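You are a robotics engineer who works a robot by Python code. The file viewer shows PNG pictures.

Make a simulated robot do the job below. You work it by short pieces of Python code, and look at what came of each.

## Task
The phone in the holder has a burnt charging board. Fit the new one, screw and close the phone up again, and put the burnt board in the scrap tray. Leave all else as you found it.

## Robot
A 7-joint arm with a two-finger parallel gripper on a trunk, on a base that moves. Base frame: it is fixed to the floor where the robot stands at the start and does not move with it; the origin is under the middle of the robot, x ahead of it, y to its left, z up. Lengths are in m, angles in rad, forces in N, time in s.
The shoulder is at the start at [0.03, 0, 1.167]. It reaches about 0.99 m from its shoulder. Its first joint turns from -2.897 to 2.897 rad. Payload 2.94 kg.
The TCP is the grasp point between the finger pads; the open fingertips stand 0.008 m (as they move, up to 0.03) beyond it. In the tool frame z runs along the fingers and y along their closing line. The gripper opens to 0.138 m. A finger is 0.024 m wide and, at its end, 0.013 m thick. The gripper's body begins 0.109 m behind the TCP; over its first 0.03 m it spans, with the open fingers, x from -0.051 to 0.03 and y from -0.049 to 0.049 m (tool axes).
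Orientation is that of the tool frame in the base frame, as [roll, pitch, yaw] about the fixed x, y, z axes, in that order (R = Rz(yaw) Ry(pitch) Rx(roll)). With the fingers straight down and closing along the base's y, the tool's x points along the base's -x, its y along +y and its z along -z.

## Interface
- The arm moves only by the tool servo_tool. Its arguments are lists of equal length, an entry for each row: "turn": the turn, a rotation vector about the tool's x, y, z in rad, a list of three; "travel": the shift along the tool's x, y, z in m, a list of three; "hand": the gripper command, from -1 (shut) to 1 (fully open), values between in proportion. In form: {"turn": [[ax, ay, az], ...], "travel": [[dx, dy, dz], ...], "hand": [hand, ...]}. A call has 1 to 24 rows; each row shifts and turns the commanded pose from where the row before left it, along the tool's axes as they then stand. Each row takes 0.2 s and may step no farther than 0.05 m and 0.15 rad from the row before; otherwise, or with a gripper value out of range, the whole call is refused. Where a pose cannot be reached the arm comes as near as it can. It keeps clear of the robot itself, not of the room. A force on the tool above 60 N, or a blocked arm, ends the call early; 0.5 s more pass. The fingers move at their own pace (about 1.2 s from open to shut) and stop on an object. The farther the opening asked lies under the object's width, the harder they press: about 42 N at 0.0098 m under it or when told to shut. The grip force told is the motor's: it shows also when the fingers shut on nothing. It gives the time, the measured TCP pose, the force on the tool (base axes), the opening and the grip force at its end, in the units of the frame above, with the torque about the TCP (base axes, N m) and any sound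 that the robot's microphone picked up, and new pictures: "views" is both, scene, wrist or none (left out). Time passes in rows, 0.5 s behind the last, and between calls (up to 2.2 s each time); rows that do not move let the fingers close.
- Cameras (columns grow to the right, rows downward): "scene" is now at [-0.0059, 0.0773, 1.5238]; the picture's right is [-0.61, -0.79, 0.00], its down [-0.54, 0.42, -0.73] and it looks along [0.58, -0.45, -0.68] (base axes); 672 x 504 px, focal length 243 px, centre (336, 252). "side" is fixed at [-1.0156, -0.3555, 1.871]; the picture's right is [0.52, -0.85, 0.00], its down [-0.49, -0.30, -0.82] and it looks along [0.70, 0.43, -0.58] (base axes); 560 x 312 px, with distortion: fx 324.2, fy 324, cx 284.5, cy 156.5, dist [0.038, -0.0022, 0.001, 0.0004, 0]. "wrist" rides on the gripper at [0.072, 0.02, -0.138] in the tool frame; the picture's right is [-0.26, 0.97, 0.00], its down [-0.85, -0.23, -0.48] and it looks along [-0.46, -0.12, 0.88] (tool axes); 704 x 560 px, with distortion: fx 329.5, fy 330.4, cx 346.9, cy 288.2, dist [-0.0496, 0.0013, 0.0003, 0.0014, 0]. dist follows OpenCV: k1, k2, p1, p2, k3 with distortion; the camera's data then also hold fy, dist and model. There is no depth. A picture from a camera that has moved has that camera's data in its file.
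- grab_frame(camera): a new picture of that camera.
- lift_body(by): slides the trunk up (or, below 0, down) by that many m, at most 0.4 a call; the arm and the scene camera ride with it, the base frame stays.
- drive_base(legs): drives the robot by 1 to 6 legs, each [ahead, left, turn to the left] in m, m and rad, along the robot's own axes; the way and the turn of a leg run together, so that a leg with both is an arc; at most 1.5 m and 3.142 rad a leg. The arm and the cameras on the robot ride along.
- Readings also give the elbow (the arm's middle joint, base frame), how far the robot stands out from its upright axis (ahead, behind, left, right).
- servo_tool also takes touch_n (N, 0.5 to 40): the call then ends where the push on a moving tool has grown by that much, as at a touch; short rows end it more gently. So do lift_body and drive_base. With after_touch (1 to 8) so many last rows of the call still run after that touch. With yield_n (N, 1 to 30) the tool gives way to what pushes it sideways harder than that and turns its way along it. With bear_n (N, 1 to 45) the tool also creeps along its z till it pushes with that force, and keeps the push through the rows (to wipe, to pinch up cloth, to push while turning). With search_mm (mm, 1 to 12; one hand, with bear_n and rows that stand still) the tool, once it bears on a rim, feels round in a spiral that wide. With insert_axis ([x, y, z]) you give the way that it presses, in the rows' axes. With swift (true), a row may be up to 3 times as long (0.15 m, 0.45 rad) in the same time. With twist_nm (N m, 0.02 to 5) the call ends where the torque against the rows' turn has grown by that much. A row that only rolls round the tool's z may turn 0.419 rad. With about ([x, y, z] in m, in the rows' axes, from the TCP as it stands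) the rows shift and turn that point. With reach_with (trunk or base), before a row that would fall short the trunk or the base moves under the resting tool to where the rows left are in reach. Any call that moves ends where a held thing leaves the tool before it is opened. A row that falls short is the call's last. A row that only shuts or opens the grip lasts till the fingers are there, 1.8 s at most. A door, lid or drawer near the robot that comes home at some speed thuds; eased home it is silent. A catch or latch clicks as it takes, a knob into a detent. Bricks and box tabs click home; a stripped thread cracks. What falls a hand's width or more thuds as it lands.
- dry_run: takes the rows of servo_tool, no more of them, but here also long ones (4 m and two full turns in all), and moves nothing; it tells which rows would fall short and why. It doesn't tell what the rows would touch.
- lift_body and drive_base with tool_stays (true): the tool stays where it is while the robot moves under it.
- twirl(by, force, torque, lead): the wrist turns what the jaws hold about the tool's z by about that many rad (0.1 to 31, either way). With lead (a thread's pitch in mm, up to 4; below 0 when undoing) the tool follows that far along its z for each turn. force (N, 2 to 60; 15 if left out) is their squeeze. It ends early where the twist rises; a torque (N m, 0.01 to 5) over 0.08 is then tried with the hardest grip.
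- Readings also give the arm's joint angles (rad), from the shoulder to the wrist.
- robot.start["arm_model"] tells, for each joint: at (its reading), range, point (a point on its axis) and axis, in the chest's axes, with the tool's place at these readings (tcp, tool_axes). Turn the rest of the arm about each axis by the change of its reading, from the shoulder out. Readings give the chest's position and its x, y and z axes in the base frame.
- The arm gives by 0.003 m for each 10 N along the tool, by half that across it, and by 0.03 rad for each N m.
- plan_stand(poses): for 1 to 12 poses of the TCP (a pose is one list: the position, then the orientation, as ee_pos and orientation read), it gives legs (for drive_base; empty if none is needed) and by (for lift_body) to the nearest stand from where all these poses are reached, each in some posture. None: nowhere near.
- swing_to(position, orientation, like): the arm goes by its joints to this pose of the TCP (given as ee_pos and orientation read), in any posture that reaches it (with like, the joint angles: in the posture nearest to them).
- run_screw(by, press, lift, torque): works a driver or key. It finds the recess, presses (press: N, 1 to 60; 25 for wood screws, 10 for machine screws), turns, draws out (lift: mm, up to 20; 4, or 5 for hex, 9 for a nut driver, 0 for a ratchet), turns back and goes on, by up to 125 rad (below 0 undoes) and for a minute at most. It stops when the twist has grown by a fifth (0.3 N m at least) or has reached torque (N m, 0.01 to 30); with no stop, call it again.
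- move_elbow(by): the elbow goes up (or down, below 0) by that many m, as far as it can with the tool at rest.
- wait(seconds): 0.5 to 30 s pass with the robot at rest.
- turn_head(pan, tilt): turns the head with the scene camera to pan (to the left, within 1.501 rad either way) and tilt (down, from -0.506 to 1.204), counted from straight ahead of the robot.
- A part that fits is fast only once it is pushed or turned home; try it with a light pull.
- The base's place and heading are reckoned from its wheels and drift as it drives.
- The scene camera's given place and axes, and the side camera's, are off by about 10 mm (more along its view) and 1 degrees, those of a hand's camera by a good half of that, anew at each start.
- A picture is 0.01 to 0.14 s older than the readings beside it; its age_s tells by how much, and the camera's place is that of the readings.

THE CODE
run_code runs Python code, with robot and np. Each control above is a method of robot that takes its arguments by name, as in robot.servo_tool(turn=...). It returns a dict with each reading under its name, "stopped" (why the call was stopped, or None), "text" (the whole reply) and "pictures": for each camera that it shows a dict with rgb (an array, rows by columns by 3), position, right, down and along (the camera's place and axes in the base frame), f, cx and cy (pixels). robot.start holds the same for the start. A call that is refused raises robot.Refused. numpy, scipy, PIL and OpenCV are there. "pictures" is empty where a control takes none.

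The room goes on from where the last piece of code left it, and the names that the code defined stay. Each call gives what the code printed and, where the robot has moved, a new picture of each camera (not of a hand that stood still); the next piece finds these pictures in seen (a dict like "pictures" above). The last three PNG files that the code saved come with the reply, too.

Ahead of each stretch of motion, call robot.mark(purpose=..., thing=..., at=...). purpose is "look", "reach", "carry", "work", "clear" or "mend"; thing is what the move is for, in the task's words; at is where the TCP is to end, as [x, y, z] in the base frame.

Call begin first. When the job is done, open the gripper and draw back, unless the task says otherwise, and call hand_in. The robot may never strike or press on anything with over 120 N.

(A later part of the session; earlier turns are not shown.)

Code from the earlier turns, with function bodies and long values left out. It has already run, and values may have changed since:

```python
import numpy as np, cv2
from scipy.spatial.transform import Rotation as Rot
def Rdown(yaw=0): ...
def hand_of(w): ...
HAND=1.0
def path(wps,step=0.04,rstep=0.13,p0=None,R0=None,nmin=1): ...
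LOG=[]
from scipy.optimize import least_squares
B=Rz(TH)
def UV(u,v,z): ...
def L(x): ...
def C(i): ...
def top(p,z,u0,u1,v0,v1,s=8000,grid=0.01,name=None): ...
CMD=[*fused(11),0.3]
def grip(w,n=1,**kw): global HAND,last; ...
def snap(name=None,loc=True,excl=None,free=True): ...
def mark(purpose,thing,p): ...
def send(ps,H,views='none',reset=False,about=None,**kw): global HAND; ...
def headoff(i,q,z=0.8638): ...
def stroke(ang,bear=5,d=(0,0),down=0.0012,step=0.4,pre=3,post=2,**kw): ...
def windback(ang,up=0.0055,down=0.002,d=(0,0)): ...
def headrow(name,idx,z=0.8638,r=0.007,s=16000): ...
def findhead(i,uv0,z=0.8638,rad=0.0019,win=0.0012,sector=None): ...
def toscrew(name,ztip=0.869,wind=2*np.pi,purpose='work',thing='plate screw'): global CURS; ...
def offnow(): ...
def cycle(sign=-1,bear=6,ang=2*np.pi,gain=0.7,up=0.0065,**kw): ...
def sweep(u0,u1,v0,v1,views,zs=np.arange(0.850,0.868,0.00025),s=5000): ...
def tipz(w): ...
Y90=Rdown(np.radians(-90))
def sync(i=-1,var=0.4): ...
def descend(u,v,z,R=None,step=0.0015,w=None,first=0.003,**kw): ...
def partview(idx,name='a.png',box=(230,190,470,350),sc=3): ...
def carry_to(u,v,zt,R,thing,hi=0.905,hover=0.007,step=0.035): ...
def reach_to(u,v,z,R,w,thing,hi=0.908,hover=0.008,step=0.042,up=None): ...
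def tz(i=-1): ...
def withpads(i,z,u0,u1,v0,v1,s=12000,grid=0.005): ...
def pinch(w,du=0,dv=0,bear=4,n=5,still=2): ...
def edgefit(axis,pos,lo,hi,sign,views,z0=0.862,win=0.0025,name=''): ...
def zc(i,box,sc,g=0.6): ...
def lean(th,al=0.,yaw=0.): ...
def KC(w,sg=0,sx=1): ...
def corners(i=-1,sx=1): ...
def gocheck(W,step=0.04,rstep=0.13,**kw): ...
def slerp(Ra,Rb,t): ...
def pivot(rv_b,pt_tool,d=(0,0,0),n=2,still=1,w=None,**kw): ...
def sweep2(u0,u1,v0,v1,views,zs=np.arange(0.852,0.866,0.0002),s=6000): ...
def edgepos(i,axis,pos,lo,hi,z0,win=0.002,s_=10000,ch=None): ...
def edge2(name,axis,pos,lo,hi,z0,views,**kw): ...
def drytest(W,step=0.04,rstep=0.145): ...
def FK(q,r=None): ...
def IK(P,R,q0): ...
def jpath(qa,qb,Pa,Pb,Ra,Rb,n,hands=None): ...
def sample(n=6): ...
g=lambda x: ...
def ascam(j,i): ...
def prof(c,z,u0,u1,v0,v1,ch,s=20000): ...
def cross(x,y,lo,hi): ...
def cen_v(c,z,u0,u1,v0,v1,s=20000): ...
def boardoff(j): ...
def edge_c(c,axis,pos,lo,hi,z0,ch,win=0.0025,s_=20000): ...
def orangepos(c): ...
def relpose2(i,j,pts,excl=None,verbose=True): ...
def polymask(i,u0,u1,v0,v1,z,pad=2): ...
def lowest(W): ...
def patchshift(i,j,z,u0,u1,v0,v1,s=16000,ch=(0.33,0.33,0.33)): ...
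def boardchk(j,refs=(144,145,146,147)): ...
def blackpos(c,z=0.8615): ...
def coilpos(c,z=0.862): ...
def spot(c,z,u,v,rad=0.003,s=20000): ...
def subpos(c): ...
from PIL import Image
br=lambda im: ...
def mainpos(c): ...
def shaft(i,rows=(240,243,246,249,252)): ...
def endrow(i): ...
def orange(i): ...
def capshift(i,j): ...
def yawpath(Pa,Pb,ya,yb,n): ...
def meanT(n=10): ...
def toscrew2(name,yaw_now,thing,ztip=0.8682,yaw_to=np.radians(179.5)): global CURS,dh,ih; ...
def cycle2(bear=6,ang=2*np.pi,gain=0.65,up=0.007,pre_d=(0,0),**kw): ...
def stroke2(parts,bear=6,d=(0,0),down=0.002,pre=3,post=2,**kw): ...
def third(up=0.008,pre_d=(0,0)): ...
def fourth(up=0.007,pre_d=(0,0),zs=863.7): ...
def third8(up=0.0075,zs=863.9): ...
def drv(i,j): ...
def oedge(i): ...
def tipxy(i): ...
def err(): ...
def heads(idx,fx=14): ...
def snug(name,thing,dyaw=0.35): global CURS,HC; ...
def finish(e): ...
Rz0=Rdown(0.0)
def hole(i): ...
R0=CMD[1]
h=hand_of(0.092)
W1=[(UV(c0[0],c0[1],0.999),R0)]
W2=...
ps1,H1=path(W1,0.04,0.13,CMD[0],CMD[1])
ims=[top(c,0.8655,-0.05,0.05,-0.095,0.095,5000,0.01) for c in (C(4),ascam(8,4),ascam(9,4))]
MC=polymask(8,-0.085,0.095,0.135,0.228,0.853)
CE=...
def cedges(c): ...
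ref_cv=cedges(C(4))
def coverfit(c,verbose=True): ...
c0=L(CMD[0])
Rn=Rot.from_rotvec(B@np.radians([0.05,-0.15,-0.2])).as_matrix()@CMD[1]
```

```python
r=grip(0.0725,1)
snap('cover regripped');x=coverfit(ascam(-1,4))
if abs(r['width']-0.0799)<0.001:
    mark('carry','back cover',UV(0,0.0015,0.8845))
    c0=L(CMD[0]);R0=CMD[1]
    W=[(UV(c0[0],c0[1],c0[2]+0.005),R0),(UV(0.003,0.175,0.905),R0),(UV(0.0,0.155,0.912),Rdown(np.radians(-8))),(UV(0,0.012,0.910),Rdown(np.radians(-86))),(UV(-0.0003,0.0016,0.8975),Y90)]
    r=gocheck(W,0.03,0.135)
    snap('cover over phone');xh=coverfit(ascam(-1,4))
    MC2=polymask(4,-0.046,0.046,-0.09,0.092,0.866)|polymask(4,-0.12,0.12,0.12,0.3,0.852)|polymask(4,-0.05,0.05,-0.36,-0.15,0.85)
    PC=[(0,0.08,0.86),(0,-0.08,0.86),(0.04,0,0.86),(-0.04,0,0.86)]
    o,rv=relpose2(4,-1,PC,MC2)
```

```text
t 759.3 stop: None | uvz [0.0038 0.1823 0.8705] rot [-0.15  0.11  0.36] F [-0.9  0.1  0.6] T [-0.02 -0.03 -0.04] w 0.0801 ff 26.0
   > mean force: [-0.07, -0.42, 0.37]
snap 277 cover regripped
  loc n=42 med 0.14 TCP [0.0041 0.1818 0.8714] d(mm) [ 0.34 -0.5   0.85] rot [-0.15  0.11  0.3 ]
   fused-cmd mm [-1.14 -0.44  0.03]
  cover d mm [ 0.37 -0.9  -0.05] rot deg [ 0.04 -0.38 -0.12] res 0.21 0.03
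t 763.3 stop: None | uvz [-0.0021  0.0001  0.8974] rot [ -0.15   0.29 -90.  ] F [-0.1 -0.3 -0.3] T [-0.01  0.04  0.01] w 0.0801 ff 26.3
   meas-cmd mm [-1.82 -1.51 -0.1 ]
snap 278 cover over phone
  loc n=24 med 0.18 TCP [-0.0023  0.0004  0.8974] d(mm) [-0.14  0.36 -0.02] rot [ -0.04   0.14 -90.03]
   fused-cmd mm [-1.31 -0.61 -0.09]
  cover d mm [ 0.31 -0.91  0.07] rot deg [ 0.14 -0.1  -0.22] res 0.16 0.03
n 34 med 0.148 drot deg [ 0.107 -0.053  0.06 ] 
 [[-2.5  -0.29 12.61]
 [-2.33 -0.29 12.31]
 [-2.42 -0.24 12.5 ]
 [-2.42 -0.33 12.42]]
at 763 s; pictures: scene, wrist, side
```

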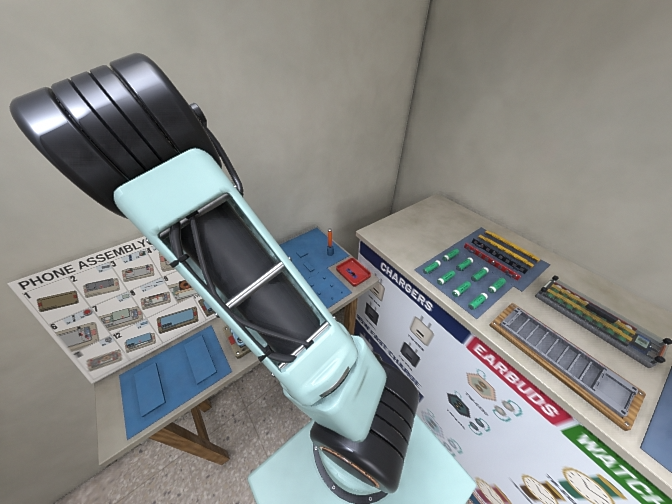

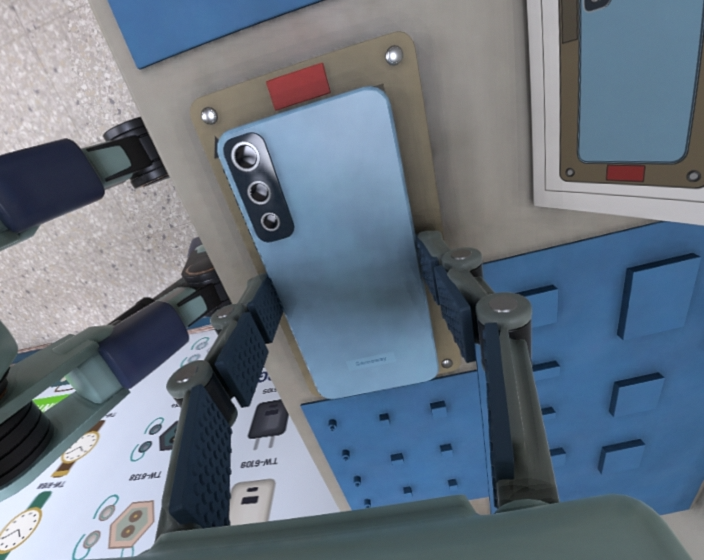

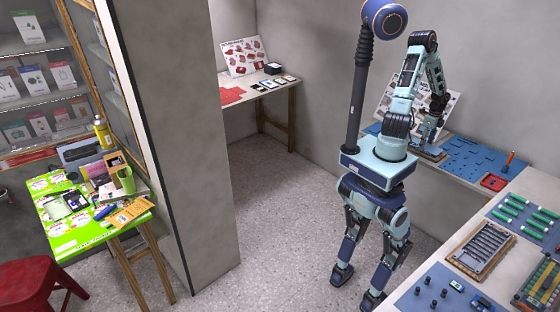

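```python
def covernow():
    xh=coverfit(ascam(-1,4),False);o,rv=relpose2(4,-1,[(0,0,0.8655)],MC2,verbose=False)
    d=o[0]+xh[:3]*1000;rr=np.degrees(rv+xh[3:]);print('  => cover off seat mm',d.round(2),'rot deg',rr.round(2),'| in hand',(xh[:3]*1000).round(2),np.degrees(xh[3:]).round(2));return d,rr
r=pivot(np.radians([-0.22,0.1,0.16]),np.array([0,0,0.022]),d=(0.0017,0.001,-0.006),n=2,still=1,touch_n=4)
snap('cover hover');d,rr=covernow()
```

```text
t 764.2 stop: None | uvz [-0.0004  0.0025  0.8907] rot [ -0.15   0.29 -90.  ] F [-0.8  0.1  0.5] T [-0.04  0.01 -0.03] w 0.0801 ff 26.3
   meas-cmd mm [-1.23  0.34 -0.76]
snap 279 cover hover
  loc n=35 med 0.20 TCP [0.0006 0.0023 0.8912] d(mm) [ 1.07 -0.17  0.51] rot [ -0.03   0.11 -89.97]
   fused-cmd mm [ 0.19  0.07 -0.04]
  => cover off seat mm [0.79 0.68 6.62] rot deg [ 0.17 -0.05 -0.06] | in hand [ 0.33 -0.89  0.1 ] [ 0.09 -0.05 -0.19]
at 764 s; pictures: scene, wrist, side
```

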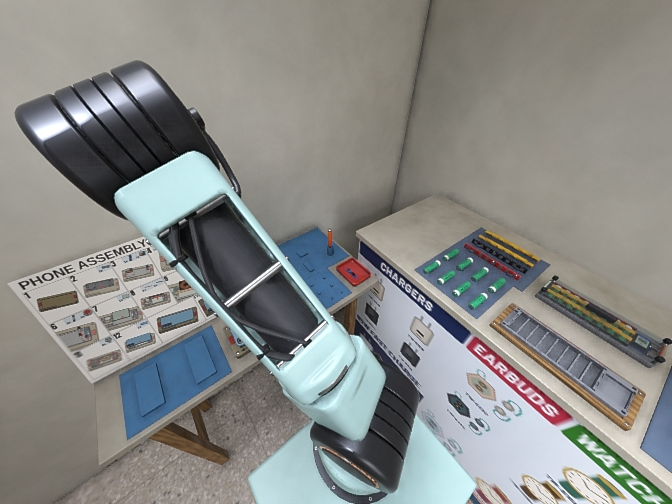

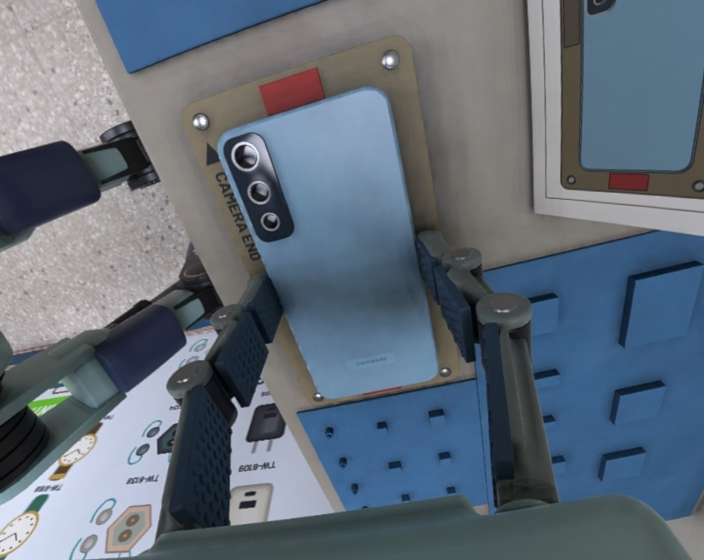

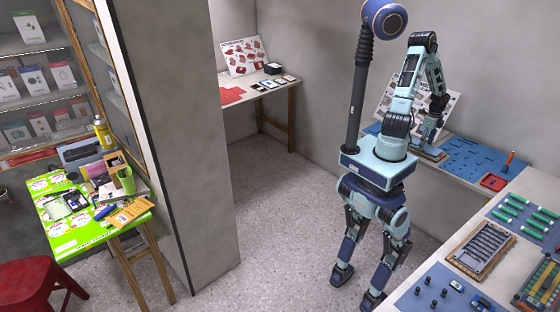

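```python
c0=L(CMD[0])
r=descend(c0[0]-0.0005,c0[1]-0.00045,c0[2]-0.0034,first=0.0012,step=0.0012,touch_n=4)
snap('cover hover2');d,rr=covernow()
```

```text
t 765.2 stop: None | uvz [-0.0005  0.0029  0.8876] rot [ -0.26  -0.11 -90.  ] F [-0.5 -0.1 -0.6] T [-0.02 -0.03  0.03] w 0.0801 ff 25.8
   meas-cmd mm [-0.41  1.11 -0.25]
snap 280 cover hover2
  loc n=37 med 0.21 TCP [0.0001 0.0019 0.8878] d(mm) [ 0.53 -0.96  0.18] rot [ -0.3   -0.28 -89.98]
   fused-cmd mm [ 0.22 -0.12 -0.01]
  => cover off seat mm [0.13 0.27 3.23] rot deg [-0.23  0.25 -0.07] | in hand [ 0.32 -0.88  0.1 ] [ 0.06 -0.03 -0.19]
at 765 s; pictures: scene, wrist, side
```

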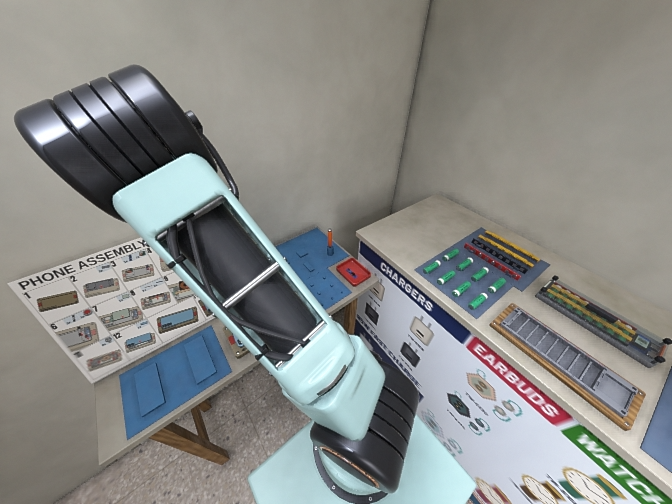

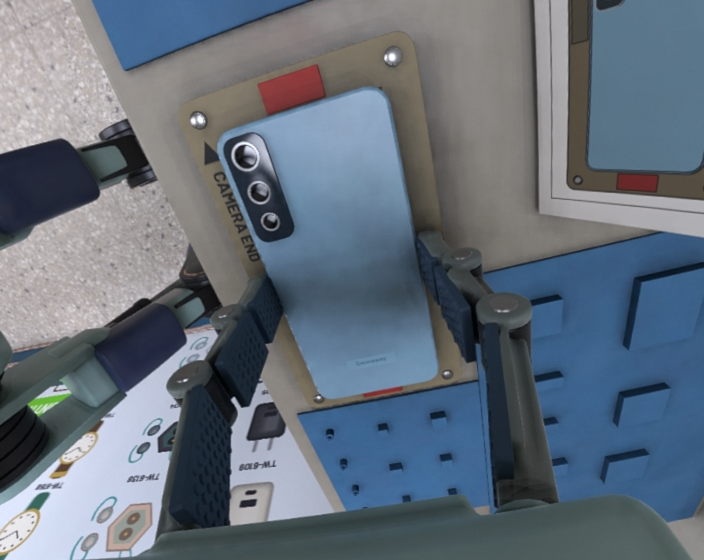

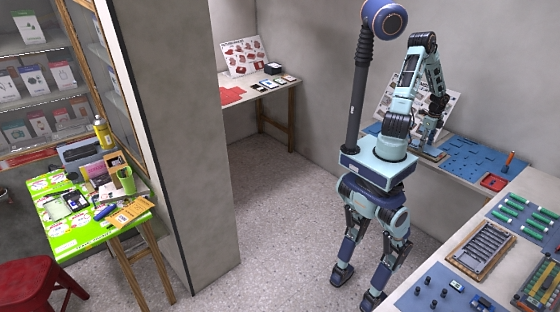

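```python
mark('work','back cover',UV(0,0.0015,0.8843))
r=pivot(np.radians([0.1,-0.1,0.03]),np.array([0,0,0.022]),d=(0,-0.0001,-0.0052),n=6,still=1,touch_n=8)
snap('cover down');d,rr=covernow();x=coverfit(C(-1))
```

```text
t 766.8 stop: None | uvz [-0.0011  0.0015  0.884 ] rot [ -0.09   0.06 -89.88] F [ 0.7 -2.1  4.1] T [0.01 0.02 0.07] w 0.0801 ff 26.5
   > heard: snap
snap 281 cover down
  loc n=35 med 0.15 TCP [-0.0002  0.0016  0.8846] d(mm) [0.9  0.16 0.63] rot [ -0.1   -0.05 -89.95]
   fused-cmd mm [ 0.03 -0.3   2.05]
  => cover off seat mm [ 0.05 -0.02 -0.08] rot deg [-0.04 -0.01 -0.05] | in hand [ 0.32 -0.91 -0.1 ] [ 0.02 -0.12 -0.18]
  cover d mm [ 0.07  0.   -0.1 ] rot deg [-0.07  0.04 -0.05] res 0.08 0.03
at 767 s; pictures: scene, wrist, side
```

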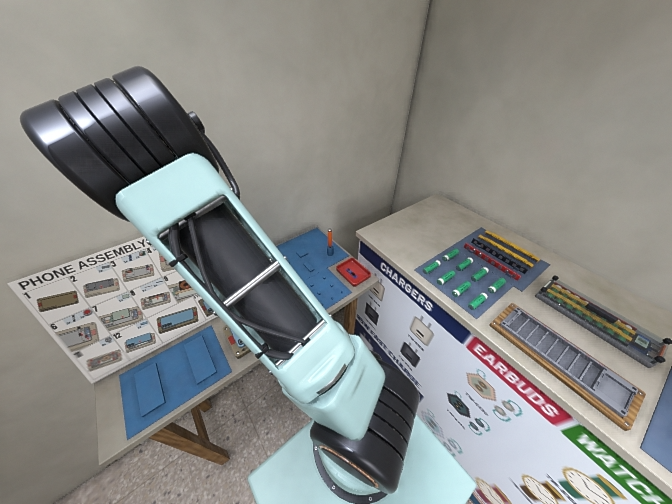

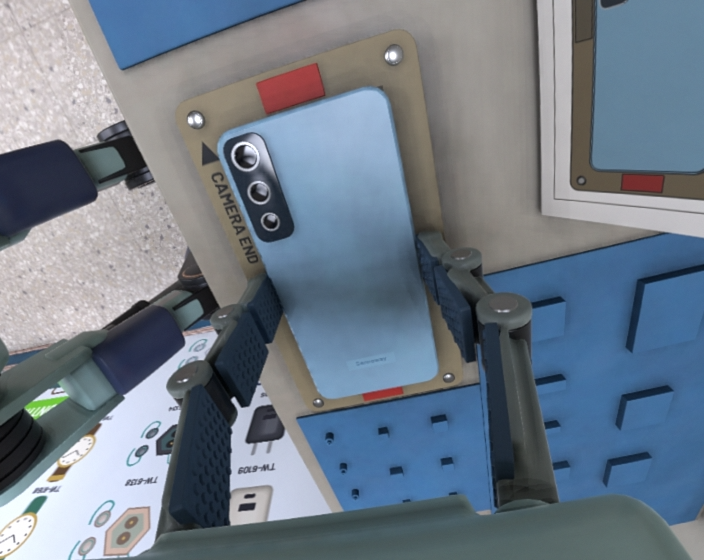

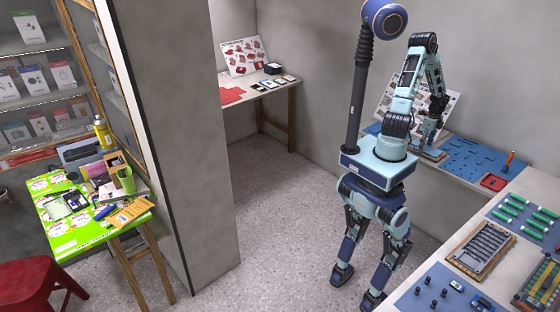

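```python
mark('clear','back cover',UV(-0.02,-0.01,0.99))
c0=L(CMD[0]);R0=CMD[1];h=hand_of(0.096)
ps=[(UV(c0[0],c0[1],c0[2]+0.001),R0)]*3+[(UV(c0[0],c0[1],c0[2]+dz),R0) for dz in (0.003,0.008,0.02)]
r=send(ps,[HAND,h,h,h,h,h])
snap('cover released 2');x=coverfit(C(-1))
```

```text
t 768.6 stop: None | uvz [0.0009 0.0019 0.9018] rot [  0.03   0.06 -89.88] F [ 0.2  0.1 -0.4] T [ 0.03  0.01 -0.01] w 0.0957 ff 0.0
   meas-cmd mm [ 1.07  0.03 -0.79]
snap 282 cover released 2
  loc n=41 med 0.16 TCP [0.0007 0.0019 0.9025] d(mm) [-0.12 -0.04  0.75] rot [  0.05  -0.01 -89.95]
   fused-cmd mm [ 0.68 -0.02  0.15]
  cover d mm [0.03 0.01 0.02] rot deg [-0.06  0.18 -0.04] res 0.16 0.03
at 769 s; pictures: scene, wrist, side
```

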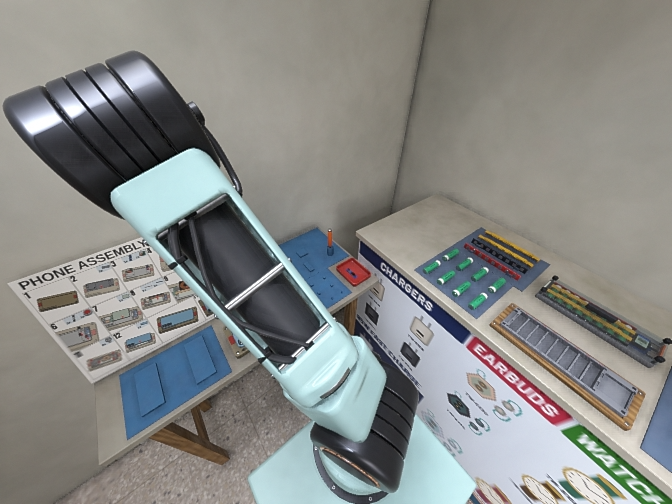

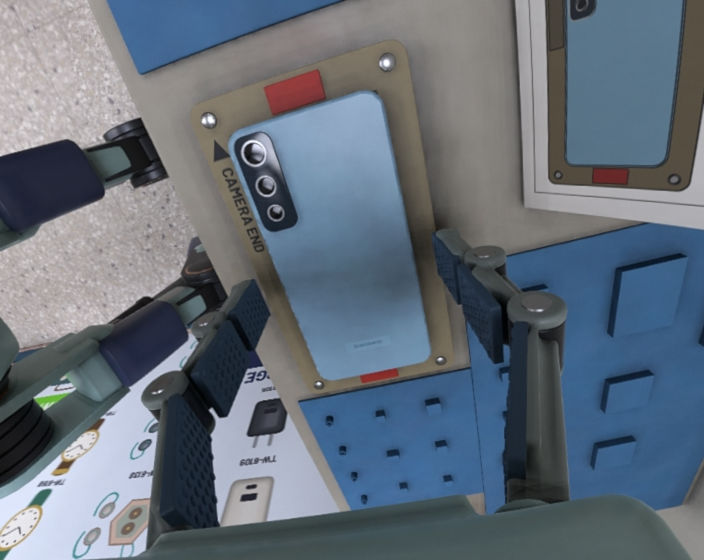

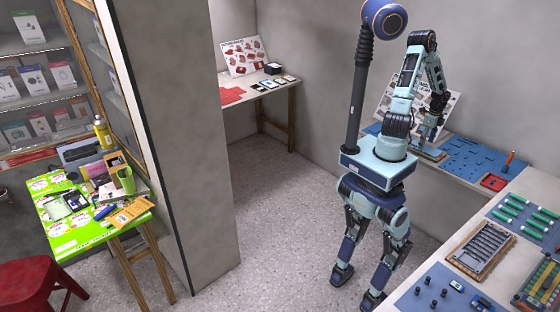

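```python
Pend=UV(-0.02,-0.08,1.03);mark('clear','phone',Pend)
r=gocheck([(UV(0.0,0.0,0.93),CMD[1]),(Pend,Rdown(np.radians(-70)),1.0)],0.045)
p=robot.grab_frame(camera='wrist')['pictures']['wrist']
Image.fromarray(cv2.resize(p['rgb'],None,fx=2,fy=2,interpolation=cv2.INTER_CUBIC)).save('a.png')
s=robot.grab_frame(camera='side')['pictures']['side'];s0=robot.start['pictures']['side']
Image.fromarray(cv2.resize(np.vstack([s0['rgb'],s['rgb']]),None,fx=2,fy=2,interpolation=cv2.INTER_CUBIC)).save('b.png')
```

```text
t 770.3 stop: None | uvz [-0.0225 -0.0804  1.0309] rot [  0.21  -0.34 -69.77] F [1.3 0.7 0.5] T [-0.   -0.03 -0.02] w 0.1376 ff 0.1
   meas-cmd mm [-2.47 -0.38  0.9 ]
at 770 s; pictures: scene, wrist, side, a.png, b.png
```

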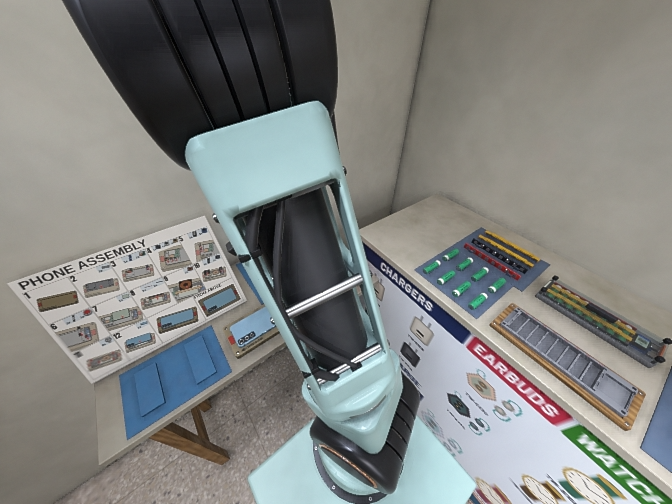

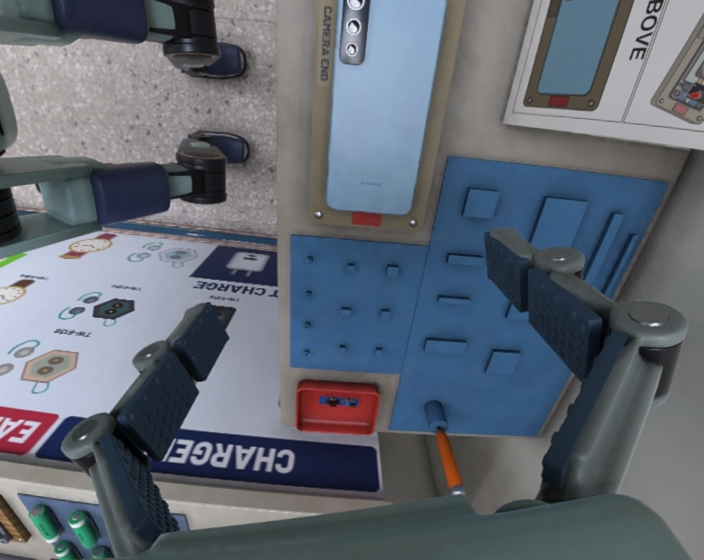

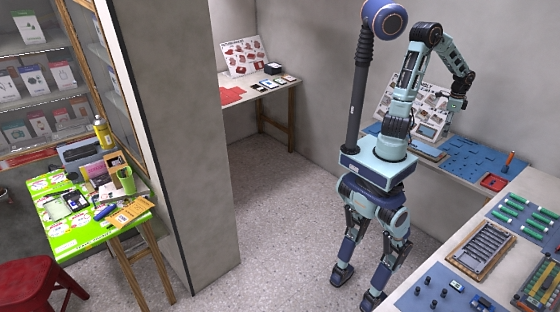

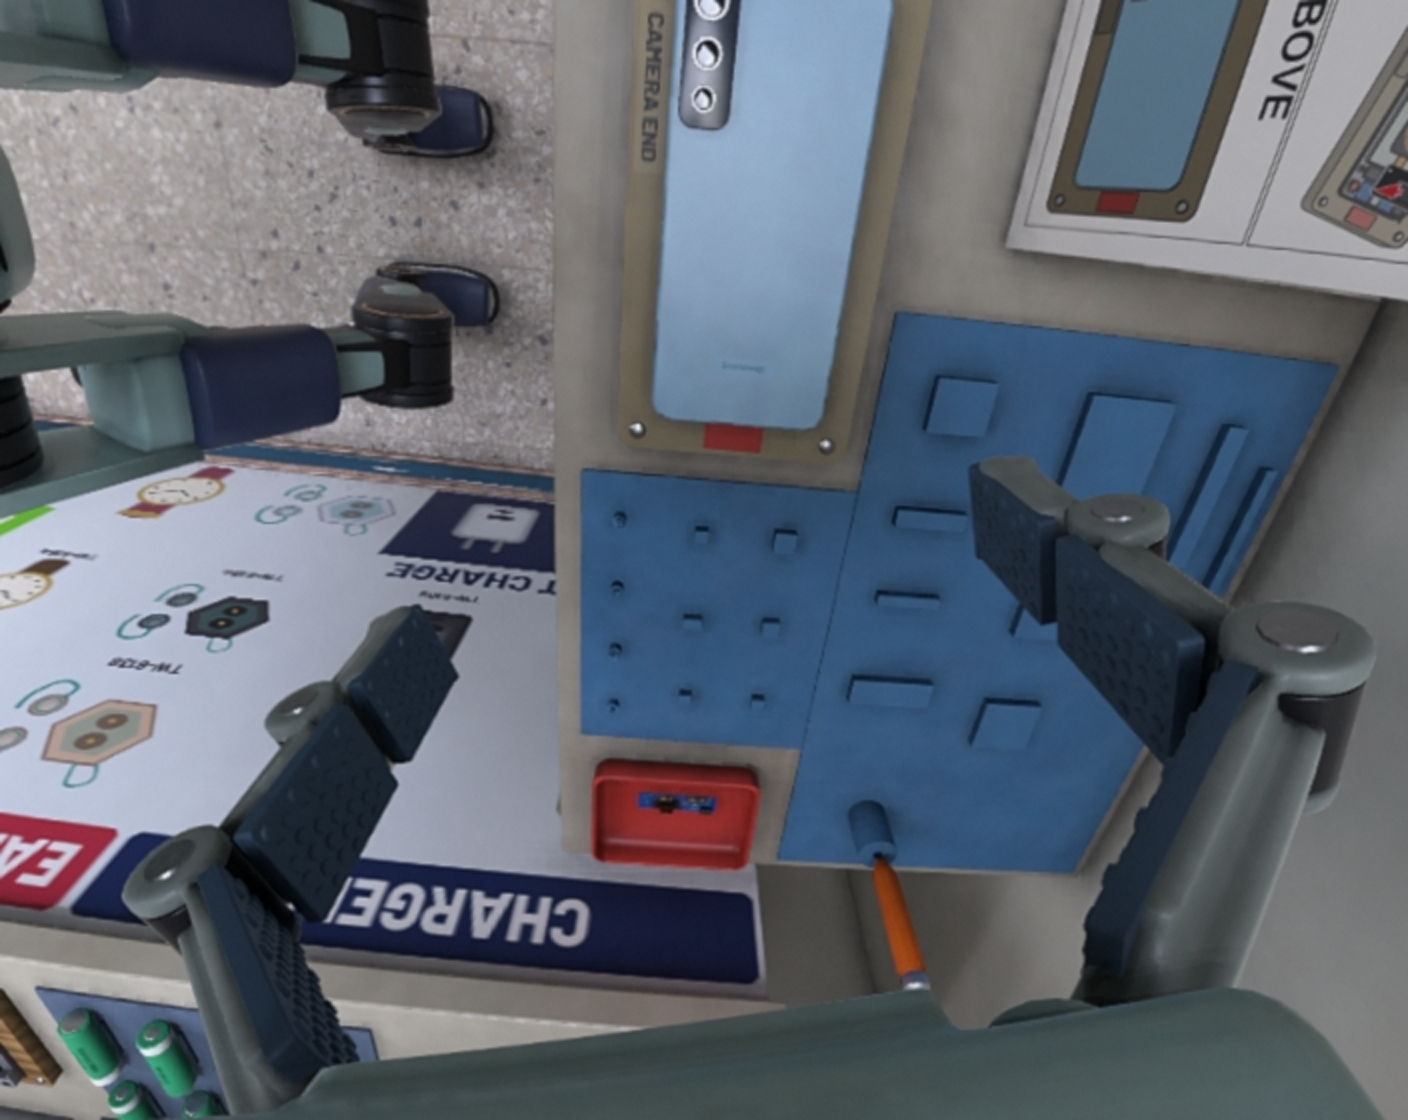

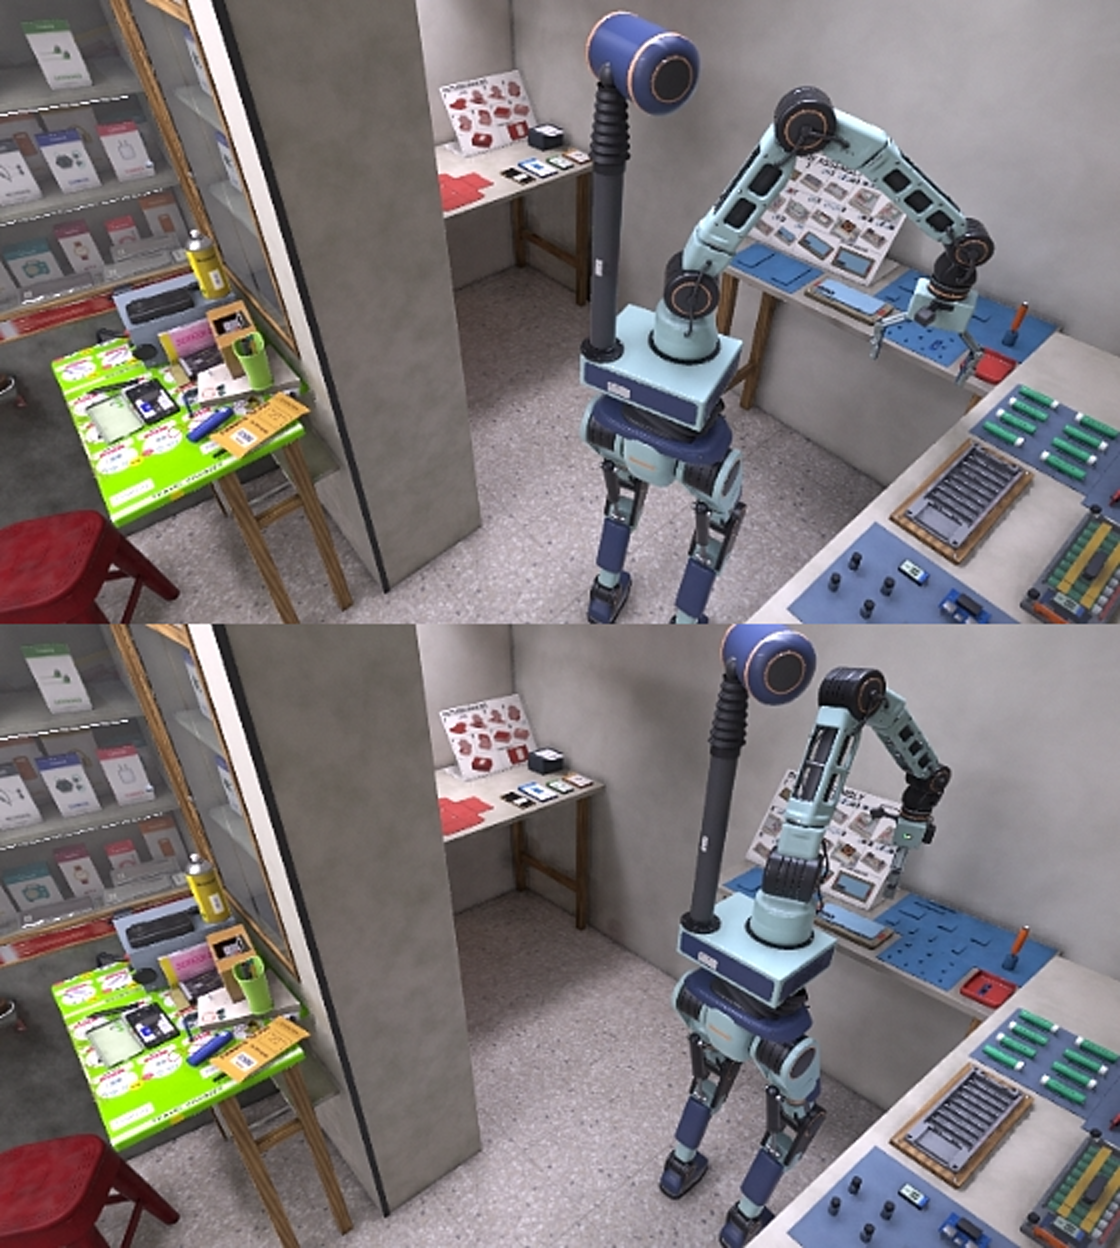

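Request:
hand_in()

```text
Handed in.
```

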